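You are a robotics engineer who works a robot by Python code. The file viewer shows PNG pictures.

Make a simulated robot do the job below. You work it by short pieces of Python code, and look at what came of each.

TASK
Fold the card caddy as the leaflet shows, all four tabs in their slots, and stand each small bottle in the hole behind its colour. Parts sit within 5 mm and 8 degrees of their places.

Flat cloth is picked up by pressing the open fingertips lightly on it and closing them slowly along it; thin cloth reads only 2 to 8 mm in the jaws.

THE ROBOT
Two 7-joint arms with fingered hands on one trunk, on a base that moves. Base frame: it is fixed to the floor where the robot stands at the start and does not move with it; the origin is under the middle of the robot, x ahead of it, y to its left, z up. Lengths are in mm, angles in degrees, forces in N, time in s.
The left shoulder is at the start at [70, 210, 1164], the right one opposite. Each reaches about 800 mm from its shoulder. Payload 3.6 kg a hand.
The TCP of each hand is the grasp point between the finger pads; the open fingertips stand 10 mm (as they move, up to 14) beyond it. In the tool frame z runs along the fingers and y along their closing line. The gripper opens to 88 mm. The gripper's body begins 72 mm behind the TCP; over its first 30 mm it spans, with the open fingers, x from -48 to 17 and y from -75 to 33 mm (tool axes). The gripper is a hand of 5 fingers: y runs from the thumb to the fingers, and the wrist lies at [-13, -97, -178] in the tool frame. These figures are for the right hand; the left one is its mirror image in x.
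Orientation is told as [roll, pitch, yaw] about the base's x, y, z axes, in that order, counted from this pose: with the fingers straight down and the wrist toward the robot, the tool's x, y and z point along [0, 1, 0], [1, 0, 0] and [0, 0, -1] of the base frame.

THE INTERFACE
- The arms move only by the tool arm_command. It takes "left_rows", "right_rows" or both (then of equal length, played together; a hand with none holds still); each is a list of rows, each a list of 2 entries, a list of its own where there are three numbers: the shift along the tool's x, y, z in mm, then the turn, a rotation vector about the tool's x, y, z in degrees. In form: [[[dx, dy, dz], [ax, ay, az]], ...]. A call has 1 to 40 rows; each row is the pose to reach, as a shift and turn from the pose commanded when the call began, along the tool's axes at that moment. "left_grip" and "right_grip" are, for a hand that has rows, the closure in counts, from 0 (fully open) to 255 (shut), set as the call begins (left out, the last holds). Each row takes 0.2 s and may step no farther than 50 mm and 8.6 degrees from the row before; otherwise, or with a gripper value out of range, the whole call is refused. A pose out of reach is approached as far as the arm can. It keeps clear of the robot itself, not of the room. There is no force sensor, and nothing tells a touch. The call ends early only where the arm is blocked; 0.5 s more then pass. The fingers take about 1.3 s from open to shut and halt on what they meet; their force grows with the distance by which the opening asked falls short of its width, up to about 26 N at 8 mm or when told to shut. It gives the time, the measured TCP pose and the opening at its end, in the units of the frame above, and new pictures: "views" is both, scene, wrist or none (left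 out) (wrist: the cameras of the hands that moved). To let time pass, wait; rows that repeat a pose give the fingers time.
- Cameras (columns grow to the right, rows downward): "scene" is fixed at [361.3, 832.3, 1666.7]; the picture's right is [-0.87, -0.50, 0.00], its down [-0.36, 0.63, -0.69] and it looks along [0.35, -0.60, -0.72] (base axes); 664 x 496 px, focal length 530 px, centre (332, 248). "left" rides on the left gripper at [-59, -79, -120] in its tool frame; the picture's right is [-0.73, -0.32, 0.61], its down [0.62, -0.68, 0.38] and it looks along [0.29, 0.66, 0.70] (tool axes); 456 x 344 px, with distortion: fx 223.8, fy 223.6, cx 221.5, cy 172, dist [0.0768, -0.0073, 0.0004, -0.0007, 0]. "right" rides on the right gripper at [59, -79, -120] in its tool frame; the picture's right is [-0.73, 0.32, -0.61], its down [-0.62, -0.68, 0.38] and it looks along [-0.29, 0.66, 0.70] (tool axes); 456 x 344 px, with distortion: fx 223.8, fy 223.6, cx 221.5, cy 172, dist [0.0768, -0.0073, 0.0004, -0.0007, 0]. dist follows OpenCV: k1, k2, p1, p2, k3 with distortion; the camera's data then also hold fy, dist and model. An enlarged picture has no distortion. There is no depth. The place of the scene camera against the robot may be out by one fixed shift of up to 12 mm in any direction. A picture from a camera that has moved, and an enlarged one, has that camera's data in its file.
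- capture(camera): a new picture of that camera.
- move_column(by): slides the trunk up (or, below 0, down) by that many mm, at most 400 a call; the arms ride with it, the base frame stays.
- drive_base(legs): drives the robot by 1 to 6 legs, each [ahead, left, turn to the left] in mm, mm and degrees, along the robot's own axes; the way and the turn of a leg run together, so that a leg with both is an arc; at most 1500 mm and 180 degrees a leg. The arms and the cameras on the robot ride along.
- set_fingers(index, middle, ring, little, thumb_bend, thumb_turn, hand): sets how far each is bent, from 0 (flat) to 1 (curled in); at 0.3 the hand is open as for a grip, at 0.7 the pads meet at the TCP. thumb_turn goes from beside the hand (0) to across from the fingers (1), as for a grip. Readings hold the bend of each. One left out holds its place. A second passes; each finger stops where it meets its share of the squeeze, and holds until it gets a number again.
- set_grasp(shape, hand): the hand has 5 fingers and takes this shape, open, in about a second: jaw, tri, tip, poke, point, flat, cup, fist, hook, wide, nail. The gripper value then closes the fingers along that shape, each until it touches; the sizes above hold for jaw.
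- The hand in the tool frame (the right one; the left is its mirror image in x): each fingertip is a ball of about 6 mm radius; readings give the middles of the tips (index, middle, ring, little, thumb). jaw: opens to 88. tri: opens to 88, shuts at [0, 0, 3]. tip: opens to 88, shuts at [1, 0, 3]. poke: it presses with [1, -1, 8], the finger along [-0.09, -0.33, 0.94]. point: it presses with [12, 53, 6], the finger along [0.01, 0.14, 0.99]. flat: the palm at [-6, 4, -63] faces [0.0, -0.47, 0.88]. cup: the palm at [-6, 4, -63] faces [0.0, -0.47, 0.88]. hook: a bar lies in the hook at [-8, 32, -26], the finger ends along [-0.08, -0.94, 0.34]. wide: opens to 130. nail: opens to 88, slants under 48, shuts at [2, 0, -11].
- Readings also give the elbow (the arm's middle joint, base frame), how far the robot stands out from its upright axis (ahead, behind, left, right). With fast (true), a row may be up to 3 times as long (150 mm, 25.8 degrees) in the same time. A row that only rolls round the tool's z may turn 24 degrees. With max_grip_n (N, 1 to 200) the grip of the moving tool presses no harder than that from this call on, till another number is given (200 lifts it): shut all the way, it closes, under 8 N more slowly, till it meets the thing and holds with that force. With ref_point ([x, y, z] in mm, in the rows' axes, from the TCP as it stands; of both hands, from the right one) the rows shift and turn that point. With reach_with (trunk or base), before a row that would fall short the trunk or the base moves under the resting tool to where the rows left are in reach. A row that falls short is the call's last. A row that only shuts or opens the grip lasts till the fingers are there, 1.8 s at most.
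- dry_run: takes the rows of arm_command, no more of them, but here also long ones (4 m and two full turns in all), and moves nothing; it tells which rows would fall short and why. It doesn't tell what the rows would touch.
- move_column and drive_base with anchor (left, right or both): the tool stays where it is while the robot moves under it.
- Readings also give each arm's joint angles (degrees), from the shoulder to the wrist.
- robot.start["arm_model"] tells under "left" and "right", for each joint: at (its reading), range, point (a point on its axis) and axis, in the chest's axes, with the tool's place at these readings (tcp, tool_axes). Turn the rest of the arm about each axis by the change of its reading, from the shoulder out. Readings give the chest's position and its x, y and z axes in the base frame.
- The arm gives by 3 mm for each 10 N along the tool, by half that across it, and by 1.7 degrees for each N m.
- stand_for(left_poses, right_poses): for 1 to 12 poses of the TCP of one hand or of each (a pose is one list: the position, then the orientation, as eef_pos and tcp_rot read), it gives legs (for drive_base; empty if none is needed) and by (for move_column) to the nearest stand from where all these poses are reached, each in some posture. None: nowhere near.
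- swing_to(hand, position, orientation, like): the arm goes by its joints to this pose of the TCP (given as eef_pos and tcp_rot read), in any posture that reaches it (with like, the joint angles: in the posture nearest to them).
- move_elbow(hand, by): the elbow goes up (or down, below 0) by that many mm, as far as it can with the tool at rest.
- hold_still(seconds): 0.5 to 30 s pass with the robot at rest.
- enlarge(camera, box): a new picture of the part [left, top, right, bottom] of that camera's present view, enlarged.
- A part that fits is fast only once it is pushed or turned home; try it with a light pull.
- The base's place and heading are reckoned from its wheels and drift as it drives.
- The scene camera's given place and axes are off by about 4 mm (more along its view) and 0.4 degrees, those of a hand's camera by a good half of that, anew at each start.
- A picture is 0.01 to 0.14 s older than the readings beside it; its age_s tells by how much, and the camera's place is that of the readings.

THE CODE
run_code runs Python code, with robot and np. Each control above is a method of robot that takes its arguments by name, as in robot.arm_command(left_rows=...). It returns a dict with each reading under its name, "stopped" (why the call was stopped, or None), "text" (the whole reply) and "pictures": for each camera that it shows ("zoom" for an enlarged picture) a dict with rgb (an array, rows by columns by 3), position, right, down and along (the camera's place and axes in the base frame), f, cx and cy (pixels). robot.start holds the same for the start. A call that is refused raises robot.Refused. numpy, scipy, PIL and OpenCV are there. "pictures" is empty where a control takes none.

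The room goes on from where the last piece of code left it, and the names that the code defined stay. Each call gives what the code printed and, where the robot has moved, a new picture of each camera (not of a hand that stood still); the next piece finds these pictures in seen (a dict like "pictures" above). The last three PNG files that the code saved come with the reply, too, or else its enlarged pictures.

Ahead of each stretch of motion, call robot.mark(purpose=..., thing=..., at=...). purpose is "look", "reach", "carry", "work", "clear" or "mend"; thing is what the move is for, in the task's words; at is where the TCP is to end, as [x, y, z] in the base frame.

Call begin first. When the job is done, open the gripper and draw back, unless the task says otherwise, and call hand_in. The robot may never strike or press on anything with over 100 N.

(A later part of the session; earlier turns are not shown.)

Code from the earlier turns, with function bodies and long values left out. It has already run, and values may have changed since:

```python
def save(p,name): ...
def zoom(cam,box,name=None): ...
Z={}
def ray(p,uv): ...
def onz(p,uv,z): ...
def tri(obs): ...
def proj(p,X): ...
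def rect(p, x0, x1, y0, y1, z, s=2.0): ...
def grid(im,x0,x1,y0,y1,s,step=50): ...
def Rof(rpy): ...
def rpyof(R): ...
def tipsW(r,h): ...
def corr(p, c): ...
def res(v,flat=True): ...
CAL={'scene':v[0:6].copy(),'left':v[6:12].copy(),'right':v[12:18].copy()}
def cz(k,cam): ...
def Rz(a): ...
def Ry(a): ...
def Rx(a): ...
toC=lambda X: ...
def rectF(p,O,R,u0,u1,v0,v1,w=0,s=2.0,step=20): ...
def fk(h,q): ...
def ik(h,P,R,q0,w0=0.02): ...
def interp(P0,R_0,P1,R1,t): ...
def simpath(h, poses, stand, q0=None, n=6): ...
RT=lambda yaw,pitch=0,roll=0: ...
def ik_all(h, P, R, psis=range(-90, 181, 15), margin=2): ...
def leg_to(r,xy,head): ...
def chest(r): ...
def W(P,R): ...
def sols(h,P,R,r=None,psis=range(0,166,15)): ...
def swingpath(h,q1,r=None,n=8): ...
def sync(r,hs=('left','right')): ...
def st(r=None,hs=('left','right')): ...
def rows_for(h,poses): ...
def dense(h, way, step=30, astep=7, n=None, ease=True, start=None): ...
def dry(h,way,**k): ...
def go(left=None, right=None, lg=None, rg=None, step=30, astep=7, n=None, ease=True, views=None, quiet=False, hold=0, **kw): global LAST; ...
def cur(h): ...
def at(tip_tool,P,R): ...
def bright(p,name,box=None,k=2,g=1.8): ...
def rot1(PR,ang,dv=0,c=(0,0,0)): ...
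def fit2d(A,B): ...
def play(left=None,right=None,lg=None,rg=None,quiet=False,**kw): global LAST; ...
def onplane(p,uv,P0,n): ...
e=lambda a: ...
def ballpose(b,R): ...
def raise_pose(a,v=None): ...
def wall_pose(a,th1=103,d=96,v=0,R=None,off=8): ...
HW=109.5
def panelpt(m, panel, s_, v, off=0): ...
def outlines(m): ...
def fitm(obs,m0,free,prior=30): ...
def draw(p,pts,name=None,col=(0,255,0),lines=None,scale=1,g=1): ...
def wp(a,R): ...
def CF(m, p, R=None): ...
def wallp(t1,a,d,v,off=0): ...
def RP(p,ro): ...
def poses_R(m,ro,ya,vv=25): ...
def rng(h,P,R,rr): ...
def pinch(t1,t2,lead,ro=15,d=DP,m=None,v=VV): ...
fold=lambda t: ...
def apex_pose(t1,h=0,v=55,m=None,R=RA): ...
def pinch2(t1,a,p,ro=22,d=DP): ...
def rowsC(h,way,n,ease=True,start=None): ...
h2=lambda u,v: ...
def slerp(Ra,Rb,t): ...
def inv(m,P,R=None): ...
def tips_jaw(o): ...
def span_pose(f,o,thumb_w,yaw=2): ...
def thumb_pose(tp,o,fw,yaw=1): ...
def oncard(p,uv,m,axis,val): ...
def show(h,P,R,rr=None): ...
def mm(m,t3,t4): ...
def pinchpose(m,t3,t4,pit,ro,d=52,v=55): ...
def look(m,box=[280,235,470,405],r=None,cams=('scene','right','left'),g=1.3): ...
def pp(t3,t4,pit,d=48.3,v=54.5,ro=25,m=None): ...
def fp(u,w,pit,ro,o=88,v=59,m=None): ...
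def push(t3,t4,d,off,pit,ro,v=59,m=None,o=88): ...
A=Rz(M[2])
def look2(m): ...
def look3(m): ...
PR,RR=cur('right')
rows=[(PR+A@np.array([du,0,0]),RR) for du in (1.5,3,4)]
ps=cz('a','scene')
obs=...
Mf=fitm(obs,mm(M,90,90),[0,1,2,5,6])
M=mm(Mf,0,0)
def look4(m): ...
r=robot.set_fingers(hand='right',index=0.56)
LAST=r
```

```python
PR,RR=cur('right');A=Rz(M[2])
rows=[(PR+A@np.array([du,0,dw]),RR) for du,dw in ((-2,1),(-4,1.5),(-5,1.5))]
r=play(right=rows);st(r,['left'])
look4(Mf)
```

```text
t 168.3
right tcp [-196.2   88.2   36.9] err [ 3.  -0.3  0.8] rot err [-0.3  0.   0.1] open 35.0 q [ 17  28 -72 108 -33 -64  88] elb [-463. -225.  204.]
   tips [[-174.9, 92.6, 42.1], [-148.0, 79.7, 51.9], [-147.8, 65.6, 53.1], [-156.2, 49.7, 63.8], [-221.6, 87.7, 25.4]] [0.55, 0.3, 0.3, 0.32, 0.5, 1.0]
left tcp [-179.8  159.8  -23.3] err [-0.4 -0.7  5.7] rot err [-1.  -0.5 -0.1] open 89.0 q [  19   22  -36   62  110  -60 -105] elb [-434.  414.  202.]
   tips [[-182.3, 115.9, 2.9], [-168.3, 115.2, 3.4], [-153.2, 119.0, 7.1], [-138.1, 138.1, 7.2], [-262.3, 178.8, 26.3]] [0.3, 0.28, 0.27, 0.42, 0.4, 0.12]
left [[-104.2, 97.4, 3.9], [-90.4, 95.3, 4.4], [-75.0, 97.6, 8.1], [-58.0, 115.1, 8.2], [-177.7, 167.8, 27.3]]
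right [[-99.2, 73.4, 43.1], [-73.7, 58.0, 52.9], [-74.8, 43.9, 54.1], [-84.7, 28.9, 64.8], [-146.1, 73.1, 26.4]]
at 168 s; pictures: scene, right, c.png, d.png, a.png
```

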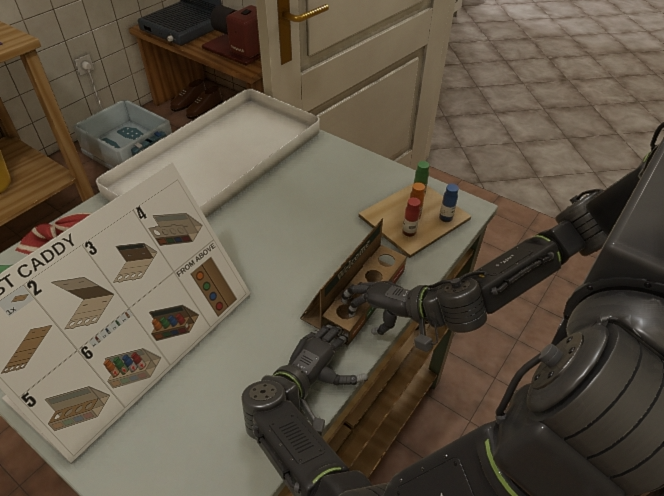

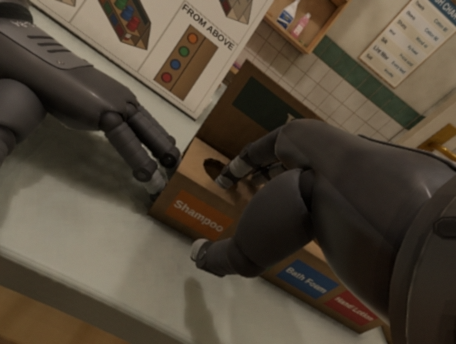

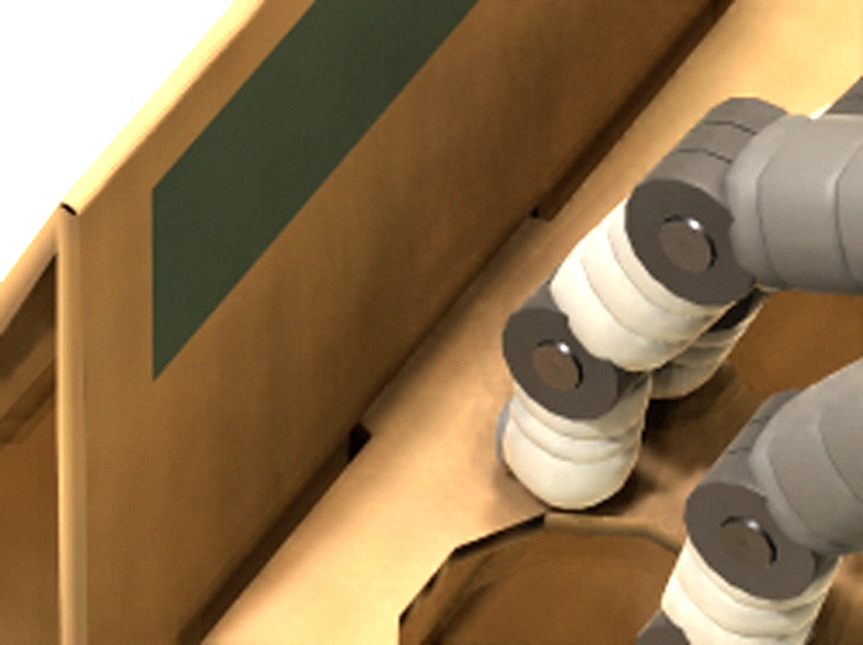

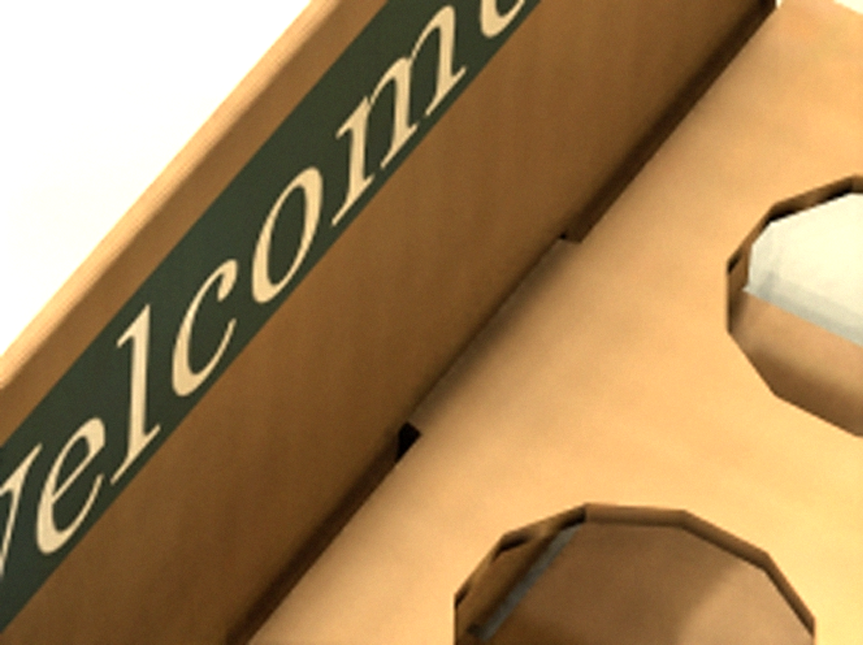

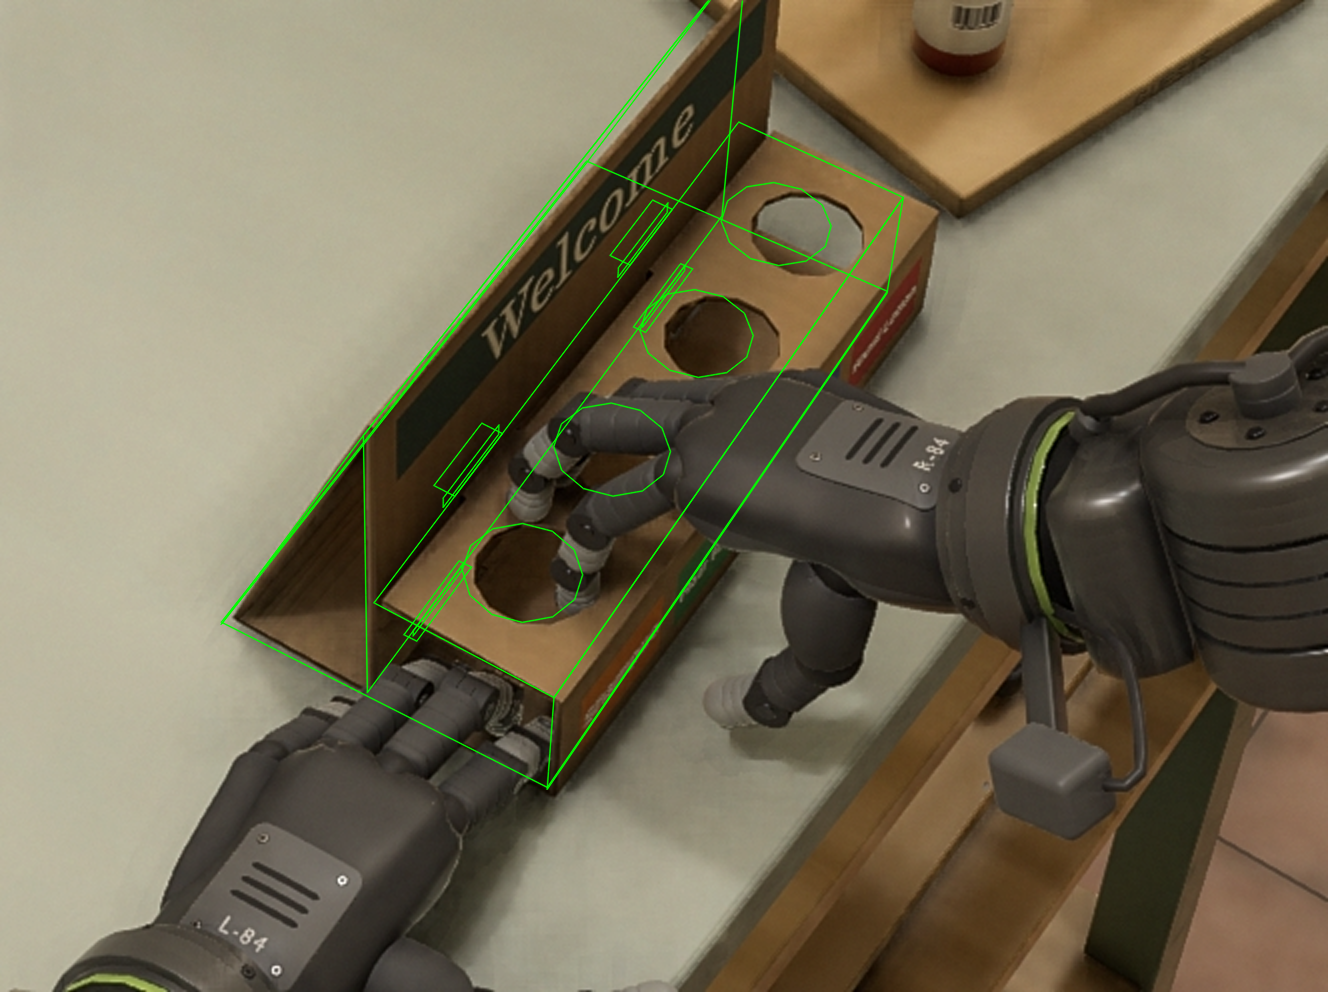

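```python
robot.mark(purpose='clear',thing='shelf of the caddy',at=W(*cur('right'))[0].round().tolist())
r=robot.set_grasp(hand='right',shape='tri');LAST=r;st(r);print(r['right_fingertips'])
Z['a']=zoom('scene',[285,225,445,375]);draw(cz('a','scene'),[],'a.png',scale=2,g=1.4)
Z['b']=zoom('scene',[385,152,485,242]);draw(cz('b','scene'),[],'b.png',scale=2,g=1.5)
uv=proj(corr(Z['s_now'],CAL['scene']),W(CF(M,[-58,-52,45]),np.eye(3))[0])[0]
Z['d']=zoom('scene',[uv[0]-15,uv[1]-14,uv[0]+17,uv[1]+12]);draw(cz('d','scene'),[],'d.png',scale=1.3,g=2.6)
```

```text
left tcp [-180.1  159.8  -23.8] err [-0.7 -0.7  5.2] rot err [-0.9 -0.4 -0.2] open 89.5 q [  19   22  -36   62  110  -61 -105] elb [-434.  414.  201.]
   tips [[-181.8, 116.7, 3.7], [-167.7, 115.6, 4.8], [-153.5, 119.0, 6.4], [-138.4, 138.1, 6.6], [-262.5, 178.9, 26.0]] [0.28, 0.28, 0.27, 0.42, 0.4, 0.12]
right tcp [-200.4   88.3   36.9] err [-1.2 -0.1  0.8] rot err [-0.3 -0.1  0.2] open 80.5 q [ 17  28 -72 108 -33 -64  88] elb [-464. -225.  201.]
   tips [[-154.7, 96.6, 54.8], [-152.5, 81.3, 52.0], [-220.5, 59.1, 70.4], [-222.6, 49.7, 72.6], [-246.9, 88.5, 17.2]] [0.32, 0.3, 0.93, 0.92, 0.34, 0.98]
[[8.0, 49.1, 2.0], [-7.6, 50.0, 2.8], [-22.2, -6.1, -43.0], [-31.0, -7.2, -47.3], [0.2, -50.5, 0.8]]
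at 170 s; pictures: scene, right, a.png, b.png, d.png
```

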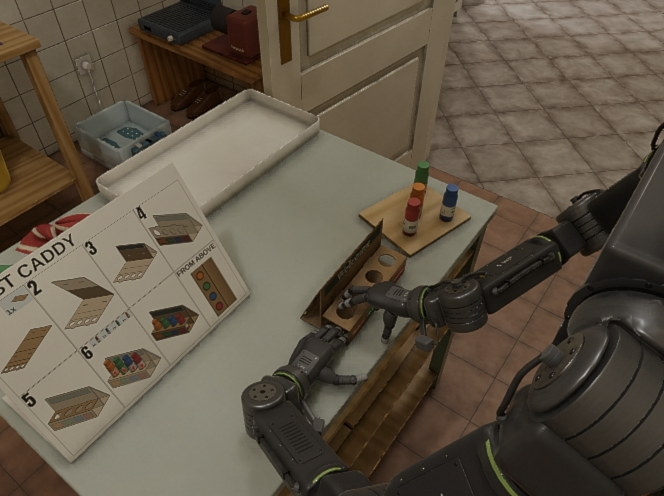

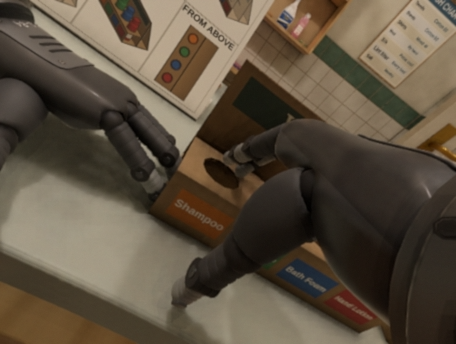

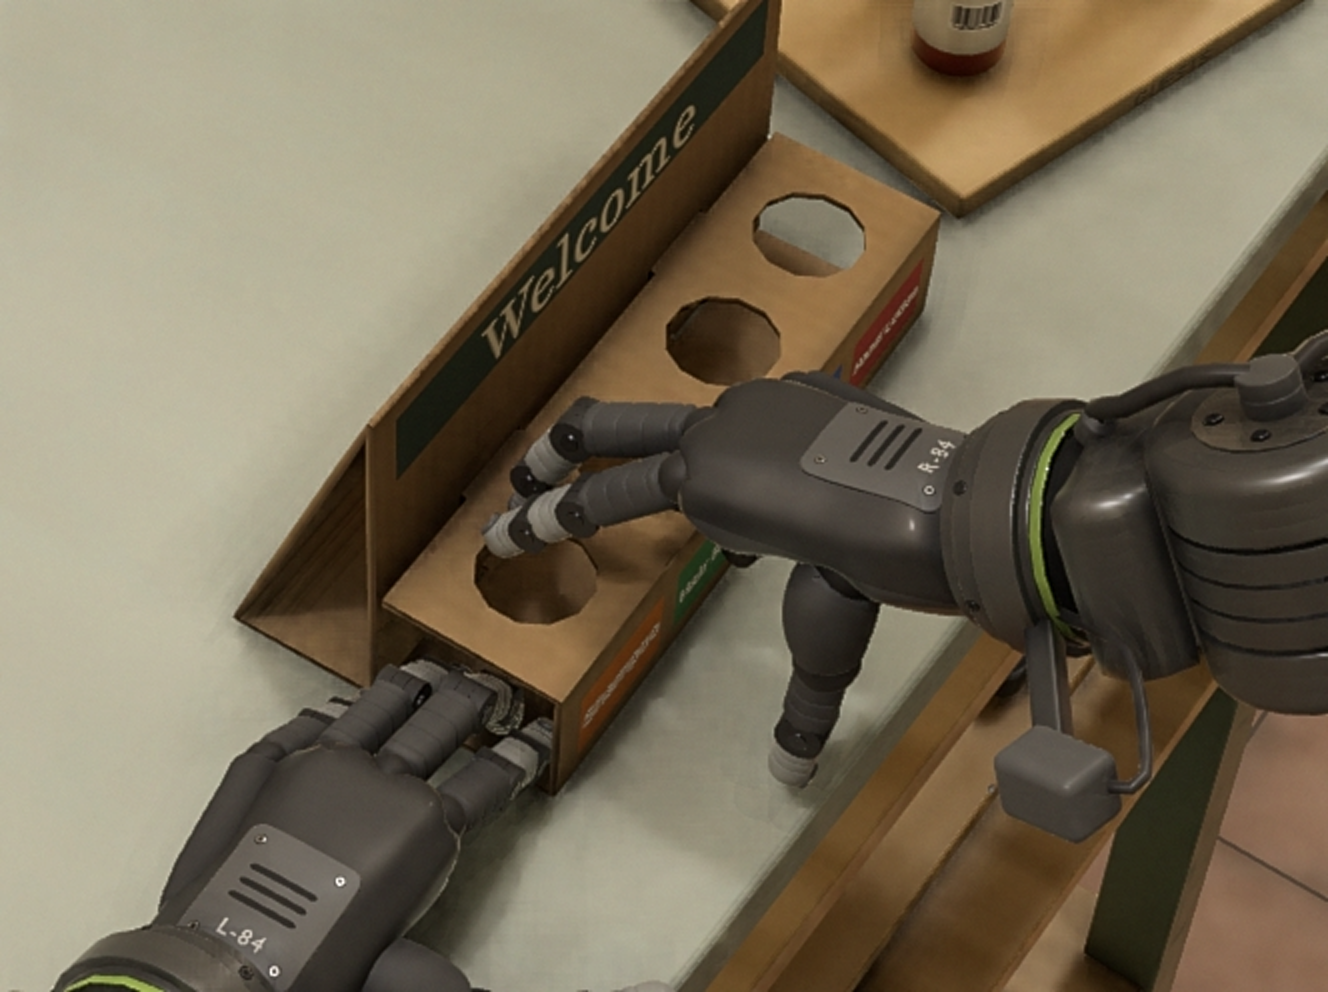

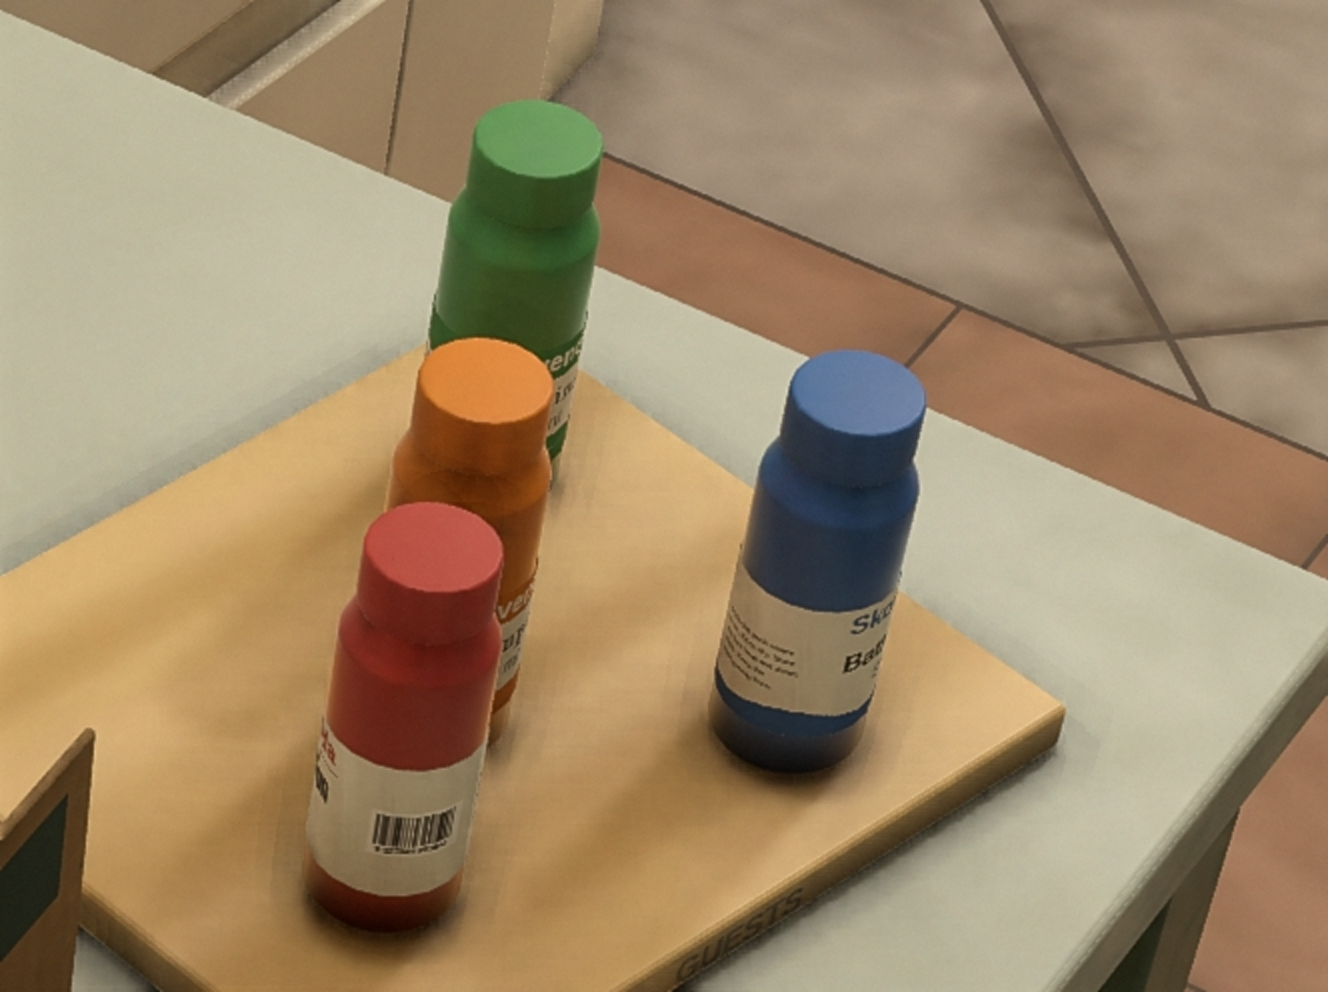

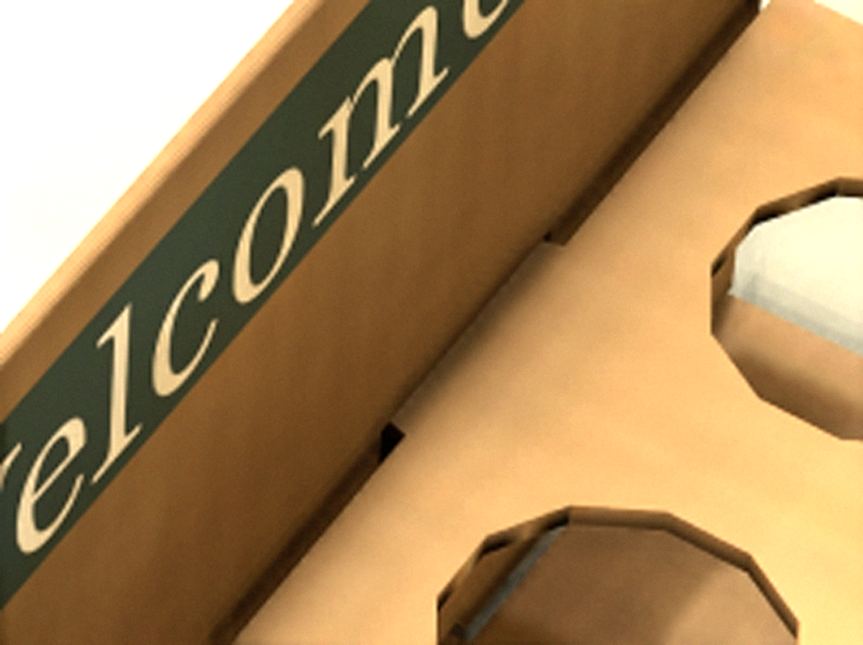

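```python
ps=cz('a','scene')
obs=[(ps,h2(369,426),'back',130.5,HW),(ps,h2(235,617),'base',0,HW),(ps,h2(560,702),'front',45.5,HW),(ps,h2(384,600),'shelf',58,HW,1),(ps,h2(775,132),'shelf',58,-HW,1),(ps,h2(941,212),'front',45.5,-HW),(ps,h2(554,795),'base',110.5,HW),(ps,h2(809,234),'shelf',28.3,-78,1),(ps,h2(723,340),'shelf',28.3,-26,1)]
Mf=fitm(obs,mm(M,90,90),[0,1,2,5,6]);M=mm(Mf,0,0);A=Rz(M[2])
PL,RL=cur('left')
rows=[(PL+A@np.array(d,float),RL) for d in [(1.5,0.5,6),(3.5,4,10.5),(5,13,13),(6,27,16),(7,40,20),(7,46,22)]]
robot.mark(purpose='clear',thing='base strip of the caddy',at=W(*rows[-1])[0].round().tolist())
r=play(left=rows);st(r,['right'])
look4(Mf)
```

```text
fit [-75.2  23.9   3.  112.8 157.2  88.2  90.2] max px 2.5
t 171.3
left tcp [-174.2  206.9   -6.3] err [0.6 0.1 0.7] rot err [-0.1 -0.2 -0.2] open 88.7 q [  19   28  -35   65  113  -63 -104] elb [-441.  444.  212.]
   tips [[-175.5, 165.0, 18.7], [-161.3, 161.7, 20.5], [-147.5, 165.7, 23.3], [-132.3, 184.8, 23.6], [-256.4, 225.3, 44.1]] [0.3, 0.28, 0.27, 0.42, 0.4, 0.12]
right tcp [-200.1   88.7   37.1] err [-0.9  0.3  1. ] rot err [-0.3  0.   0.2] open 82.8 q [ 17  28 -72 109 -33 -64  88] elb [-464. -225.  201.]
   tips [[-153.4, 97.3, 54.7], [-152.2, 81.8, 52.1], [-221.4, 60.1, 73.0], [-224.4, 50.0, 77.3], [-247.4, 89.4, 17.3]] [0.3, 0.3, 0.95, 0.96, 0.34, 0.97]
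left [[-92.8, 146.2, 19.7], [-78.8, 142.1, 21.5], [-64.8, 145.4, 24.3], [-48.7, 163.7, 24.6], [-170.5, 210.5, 45.1]]
right [[-74.3, 77.4, 55.7], [-73.9, 61.8, 53.1], [-144.1, 43.8, 74.0], [-147.6, 33.8, 78.3], [-168.6, 74.4, 18.3]]
at 171 s; pictures: scene, left, c.png, d.png, a.png
```

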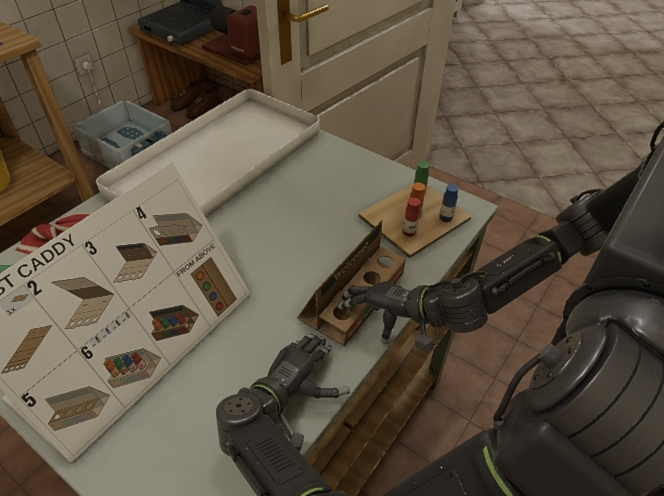

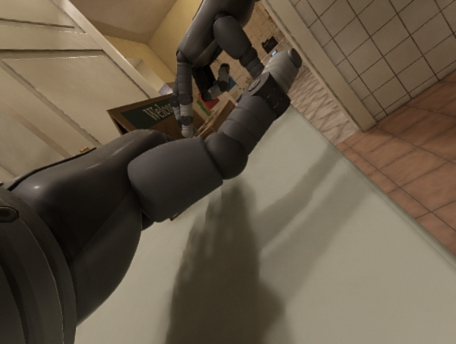

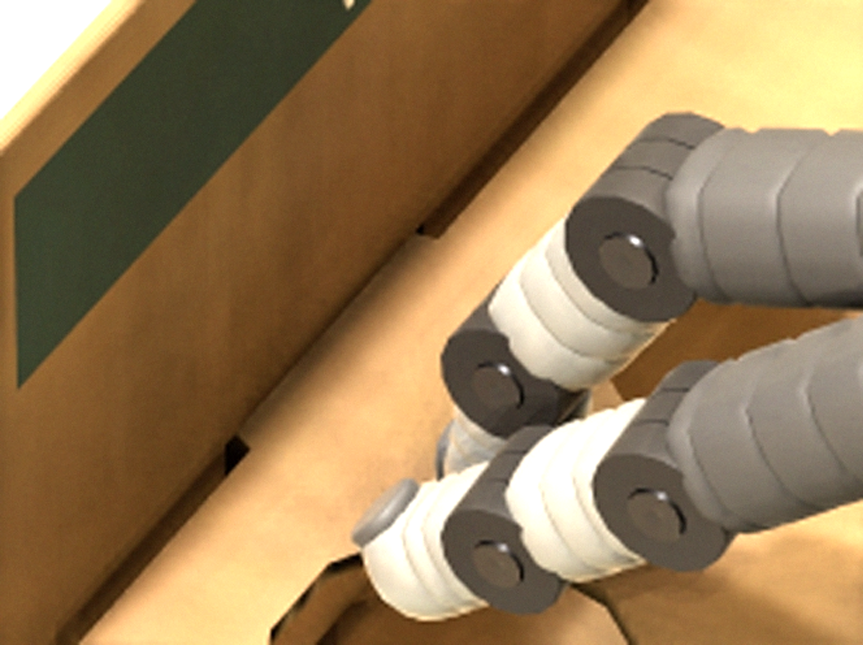

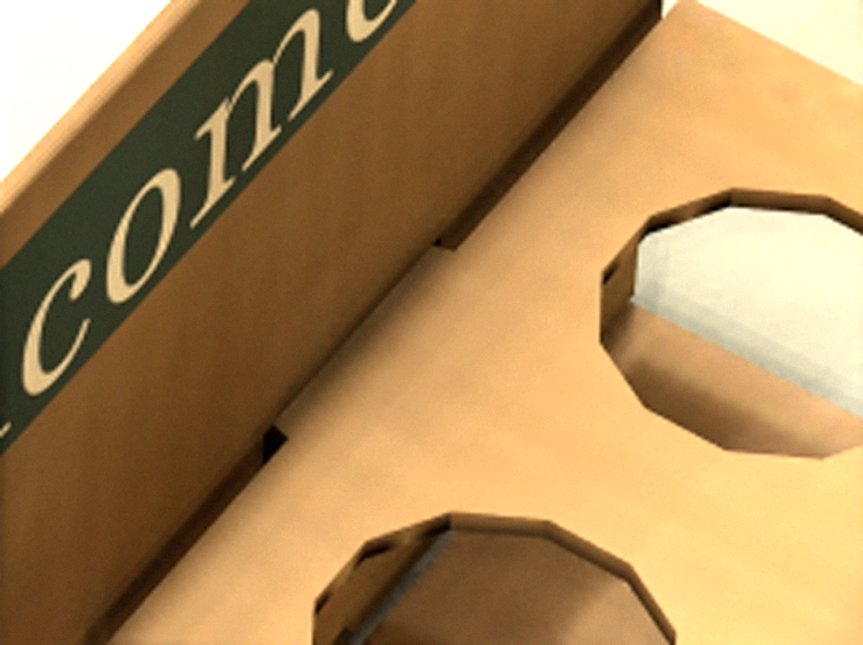

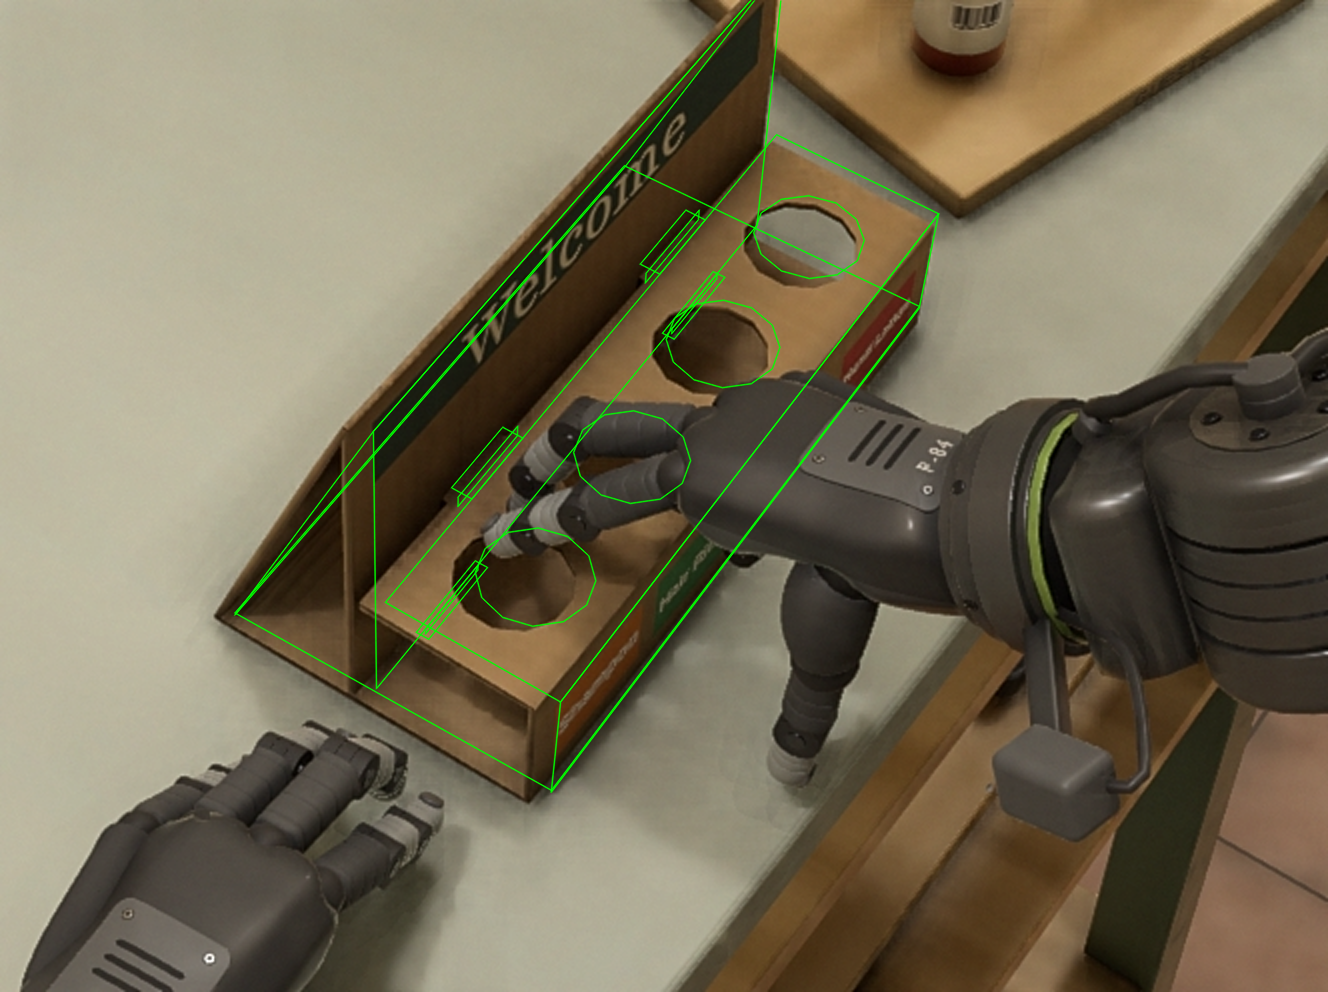

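```python
ps=cz('a','scene')
obs=[(ps,h2(345,427),'back',130.5,HW),(ps,h2(217,616),'base',0,HW),(ps,h2(534,707),'front',45.5,HW),(ps,h2(361,603),'shelf',58,HW,1),(ps,h2(772,143),'shelf',58,-HW,1),(ps,h2(934,226),'front',45.5,-HW),(ps,h2(529,799),'base',110.5,HW),(ps,h2(801,245),'shelf',28.3,-78,1),(ps,h2(710,349),'shelf',28.3,-26,1)]
Mf=fitm(obs,mm(M,90,90),[0,1,2,5,6]);M=mm(Mf,0,0);A=Rz(M[2])
PL,RL=cur('left');li=np.array(LAST['left_fingertips'][0]);print(li)
Lw=[at(li,CF(M,p),RL) for p in [(-45,142,22),(8,138,20),(14,110,14),(13,80,9),(8,76,7.5)]]
for P,R in Lw[-2:]: print(np.round([inv(M,P+R@np.array(t)) for t in LAST['left_fingertips']]).tolist(),'wrist C',np.round(P+R@np.array([13,-97,-178])))
PR,RR=cur('right');print(np.round(inv(M,PR),1))
Rw=(PR+A@np.array([-119-inv(M,PR)[0],2,1.5]),RR)
rowsL=rowsC('left',Lw,9);rowsR=rowsC('right',[Rw],9)
r=robot.dry_run(left_rows=rows_for('left',[W(*x) for x in rowsL]));print(r['text'][:60])
if r['text'].startswith('every'):
    robot.mark(purpose='reach',thing='back of the caddy, as a stop',at=W(*Lw[-1])[0].round().tolist())
    r=play(rowsL,rowsR,max_grip_n=20)
    robot.mark(purpose='work',thing='front of the caddy: press the shelf tabs home',at=W(*Rw)[0].round().tolist())
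    r=robot.set_fingers(hand='right',thumb_bend=0.8);LAST=r;st(r)
    look4(Mf)
```

```text
fit [-73.4  26.5   1.4 112.8 157.2  88.3  91. ] max px 2.6
[-5.  48.5  1.8]
[[13.0, 80.0, 9.0], [27.0, 76.0, 11.0], [41.0, 80.0, 14.0], [57.0, 99.0, 14.0], [-66.0, 142.0, 35.0]] wrist C [-65. 327.  80.]
[[8.0, 76.0, 8.0], [22.0, 72.0, 9.0], [36.0, 76.0, 12.0], [52.0, 95.0, 12.0], [-71.0, 138.0, 33.0]] wrist C [-70. 323.  78.]
[-124.3   65.    37.1]
left hand would fall short: row 5, 6, 7, 8, 9 (row 5: the ar
at 171 s; pictures: scene
```

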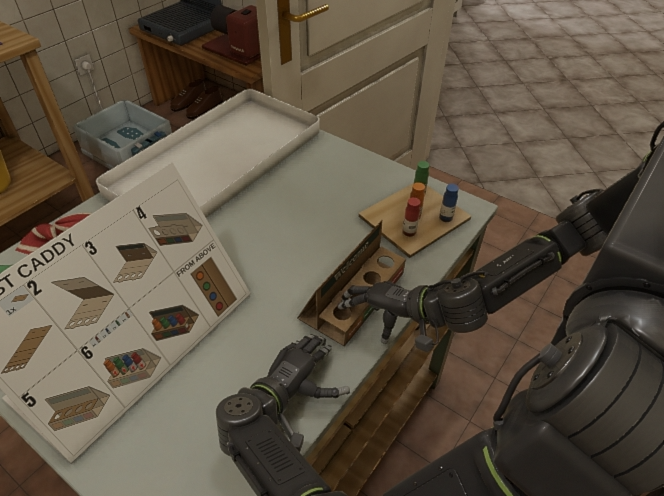

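```python
print(r['text'][:600])
for yaw in (-90,-82,-74,-66):
    print(yaw,[(pit,rng('left',*at(li,CF(M,(8,80,7.5)),A@RT(yaw,pit)),LAST)) for pit in (-30,-22,-15,-8)])
```

```text
left hand would fall short: row 5, 6, 7, 8, 9 (row 5: the arm is stretched; short by 9.0 mm and 0.0 degrees; the last pose is in reach with the trunk moved by -150.0 mm; with reach_with the robot looks for a place from which the rows are in reach)
left fingertips at the last pose, as now bent (base frame): [[732.0, 294.0, 831.0], [746.0, 289.0, 833.0], [760.0, 290.0, 837.0], [777.0, 309.0, 836.0], [659.0, 362.0, 857.0]]
-90 [(-30, '--'), (-22, '--'), (-15, '0-105(8)'), (-8, '15-105(7)')]
-82 [(-30, '--'), (-22, '0-135(8)'), (-15, '0-135(9)'), (-8, '0-105(8)')]
-74 [(-30, '0-135(8)'), (-22, '0-135(9)'), (-15, '0-135(8)'), (-8, '0-135(9)')]
-66 [(-30, '0-135(9)'), (-22, '0-135(9)'), (-15, '0-135(9)'), (-8, '0-135(9)')]
at 171 s; pictures: none, as the robot has not moved
```

```python
RLb=A@RT(-79,-11)
Lw=[at(li,CF(M,(-45,142,24)),slerp(RL,RLb,0.45)),at(li,CF(M,(6,136,22)),slerp(RL,RLb,0.9)),at(li,CF(M,(14,110,15)),RLb),at(li,CF(M,(13,84,9.5)),RLb),at(li,CF(M,(8,80,8)),RLb)]
for P,R in Lw[-1:]: print(np.round([inv(M,P+R@np.array(t)) for t in LAST['left_fingertips']]).tolist(),'wrist C',np.round(P+R@np.array([13,-97,-178])),'mcp',np.round(inv(M,P+R@np.array([-12,14,-62]))))
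rowsL=rowsC('left',Lw,10);rowsR=rowsC('right',[Rw],10)
r=robot.dry_run(left_rows=rows_for('left',[W(*x) for x in rowsL]));print(r['text'][:60])
if r['text'].startswith('every'):
    robot.mark(purpose='reach',thing='back of the caddy, as a stop',at=W(*Lw[-1])[0].round().tolist())
    r=play(rowsL,rowsR,max_grip_n=20)
    robot.mark(purpose='work',thing='front of the caddy: press the shelf tabs home',at=W(*Rw)[0].round().tolist())
    r=robot.set_fingers(hand='right',thumb_bend=0.8);LAST=r;st(r)
    look4(Mf)
```

```text
[[8.0, 80.0, 8.0], [23.0, 78.0, 8.0], [36.0, 82.0, 12.0], [50.0, 101.0, 18.0], [-76.0, 117.0, 57.0]] wrist C [-88. 284. 156.] mcp [ -8. 124.  64.]
every row is in reach
left fingertips at the last pose, as n
t 173.8
left tcp [-73.3 155.7  -0.5] err [-0.5  1.1 -0. ] rot err [-0.1  0.2 -0.3] open 89.4 q [ 39  18 -49  54  88 -53 -74] elb [-349.  387.  250.]
   tips [[-67.9, 106.2, 7.0], [-53.5, 105.9, 7.0], [-40.0, 110.3, 10.5], [-27.0, 129.7, 17.4], [-152.2, 142.3, 58.2]] [0.29, 0.28, 0.27, 0.42, 0.4, 0.09]
right tcp [-195.2   91.    37.5] err [-1.2  0.5 -0.1] rot err [-0.3  0.   0.2] open 82.6 q [ 19  28 -73 108 -32 -64  88] elb [-456. -223.  203.]
   tips [[-148.5, 99.6, 55.1], [-147.3, 84.1, 52.5], [-216.4, 62.4, 73.4], [-219.4, 52.3, 77.7], [-242.5, 91.7, 17.7]] [0.3, 0.3, 0.95, 0.96, 0.34, 0.97]
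left tcp [-73.3 155.6  -0.6] err [-0.5  1.  -0.1] rot err [-0.2  0.1 -0.3] open 89.5 q [ 39  18 -49  55  88 -53 -74] elb [-349.  387.  250.]
   tips [[-67.9, 106.1, 7.0], [-53.5, 105.8, 7.0], [-40.0, 110.2, 10.5], [-27.0, 129.6, 17.3], [-152.2, 142.3, 58.1]] [0.29, 0.28, 0.27, 0.42, 0.4, 0.09]
right tcp [-195.1   91.    37.4] err [-1.1  0.5 -0.2] rot err [-0.3  0.   0.2] open 30.1 q [ 19  28 -73 108 -32 -64  88] elb [-456. -223.  203.]
   tips [[-148.4, 99.6, 55.0], [-147.2, 84.1, 52.4], [-216.3, 62.4, 73.3], [-219.3, 52.3, 77.6], [-191.6, 97.8, 43.4]] [0.3, 0.3, 0.95, 0.96, 0.78, 0.98]
left [[7.5, 79.5, 8.0], [21.8, 78.8, 8.0], [35.4, 82.9, 11.5], [48.9, 102.0, 18.3], [-76.0, 117.7, 59.1]]
right [[-73.2, 74.9, 56.0], [-72.3, 59.4, 53.4], [-142.0, 39.4, 74.3], [-145.2, 29.4, 78.6], [-116.4, 74.2, 44.4]]
at 175 s; pictures: scene, right, left, c.png, d.png, a.png
```

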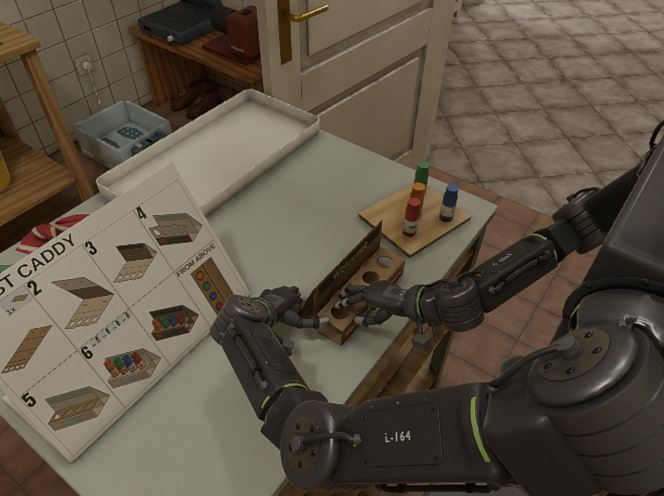

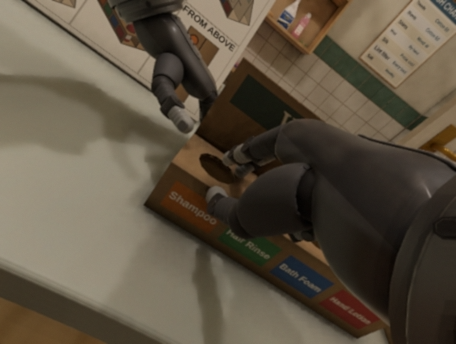

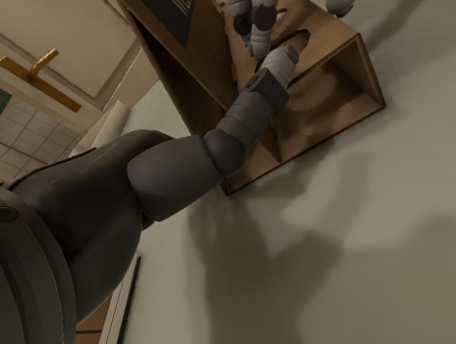

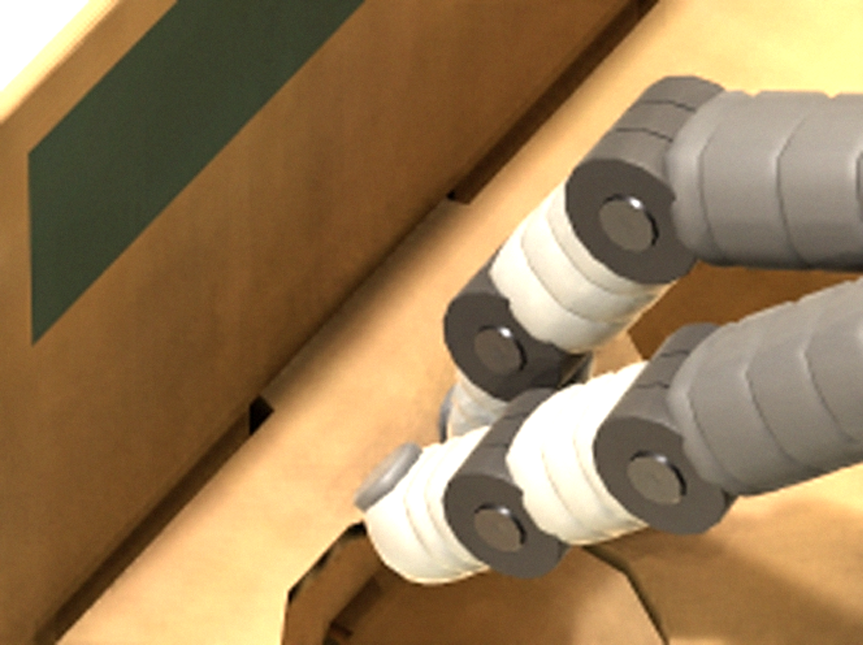

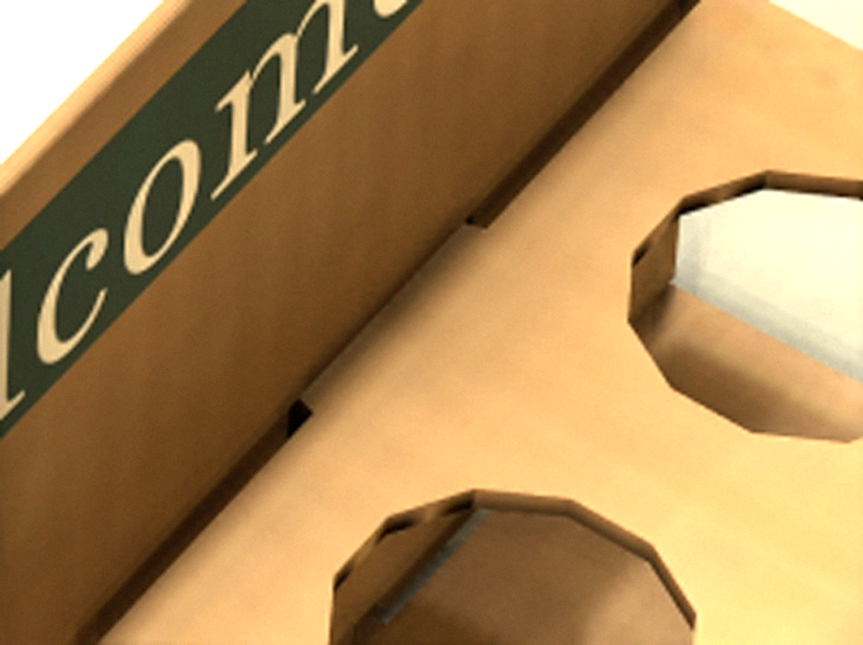

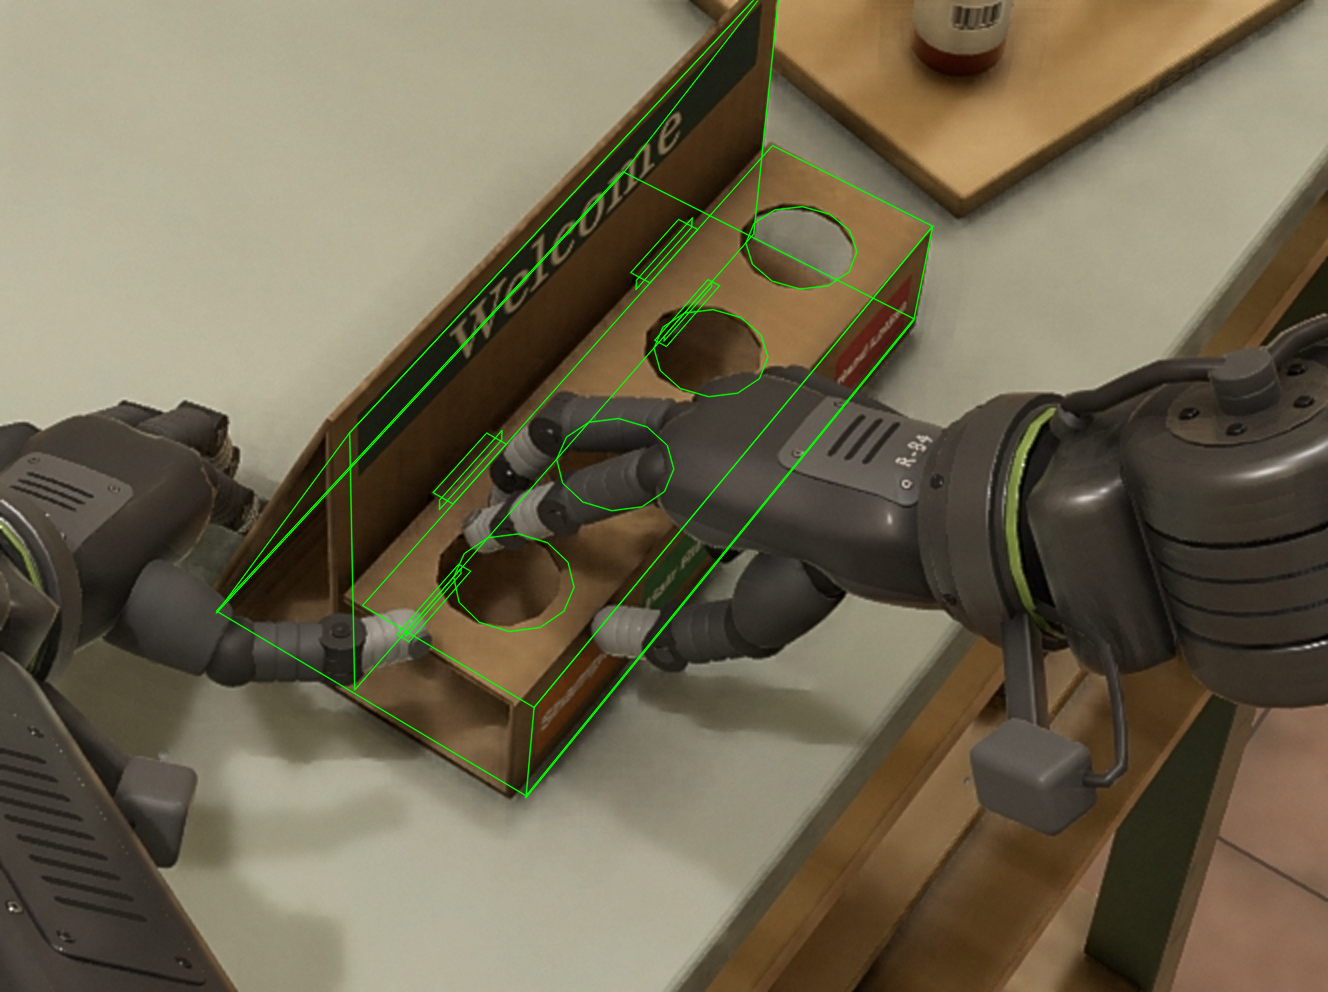

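```python
PR,RR=cur('right');tm=np.array(LAST['right_fingertips'][1]);tp=PR+RR@tm
Rn=A@Ry(-7)@A.T@RR
way=[at(tm,tp+A@np.array([2,0,0.5]),Rn),at(tm,tp+A@np.array([8,0,0.5]),Rn)]
print([np.round(inv(M,P+R@np.array(LAST['right_fingertips'][4])),1) for P,R in way])
r=go(right=way,n=5);st(r,['left'])
look4(Mf)
```

```text
[array([-111.9,   73.6,   39.9]), array([-105.9,   73.6,   39.9])]
t 176.4 rows 5
right tcp [-187.3   90.1   33.5] err [-3.5 -0.7  1.1] rot err [ 0.1 -0.   0.1] open 26.7 q [ 17  27 -73 104 -43 -61  94] elb [-466. -217.  199.]
   tips [[-143.1, 98.5, 56.7], [-141.6, 83.0, 54.1], [-212.8, 61.2, 66.3], [-216.3, 51.1, 70.0], [-181.3, 90.8, 41.8]] [0.3, 0.3, 0.95, 0.96, 0.81, 1.0]
left tcp [-71.6 155.4   2.9] err [1.1 0.8 3.4] rot err [-0.3  0.   0.2] open 90.5 q [ 39  18 -49  54  88 -53 -74] elb [-349.  387.  250.]
   tips [[-66.2, 103.0, 12.4], [-51.4, 105.7, 10.6], [-38.0, 110.3, 14.1], [-25.1, 129.8, 20.9], [-150.6, 141.4, 61.5]] [0.28, 0.28, 0.27, 0.42, 0.4, 0.09]
left [[9.1, 76.4, 13.4], [23.9, 78.7, 11.6], [37.4, 83.0, 15.1], [50.8, 102.2, 21.9], [-74.4, 116.8, 62.5]]
right [[-67.9, 73.7, 57.7], [-66.8, 58.1, 55.1], [-138.5, 38.1, 67.3], [-142.2, 28.1, 71.0], [-106.2, 67.0, 42.8]]
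at 177 s; pictures: scene, right, c.png, d.png, a.png
```

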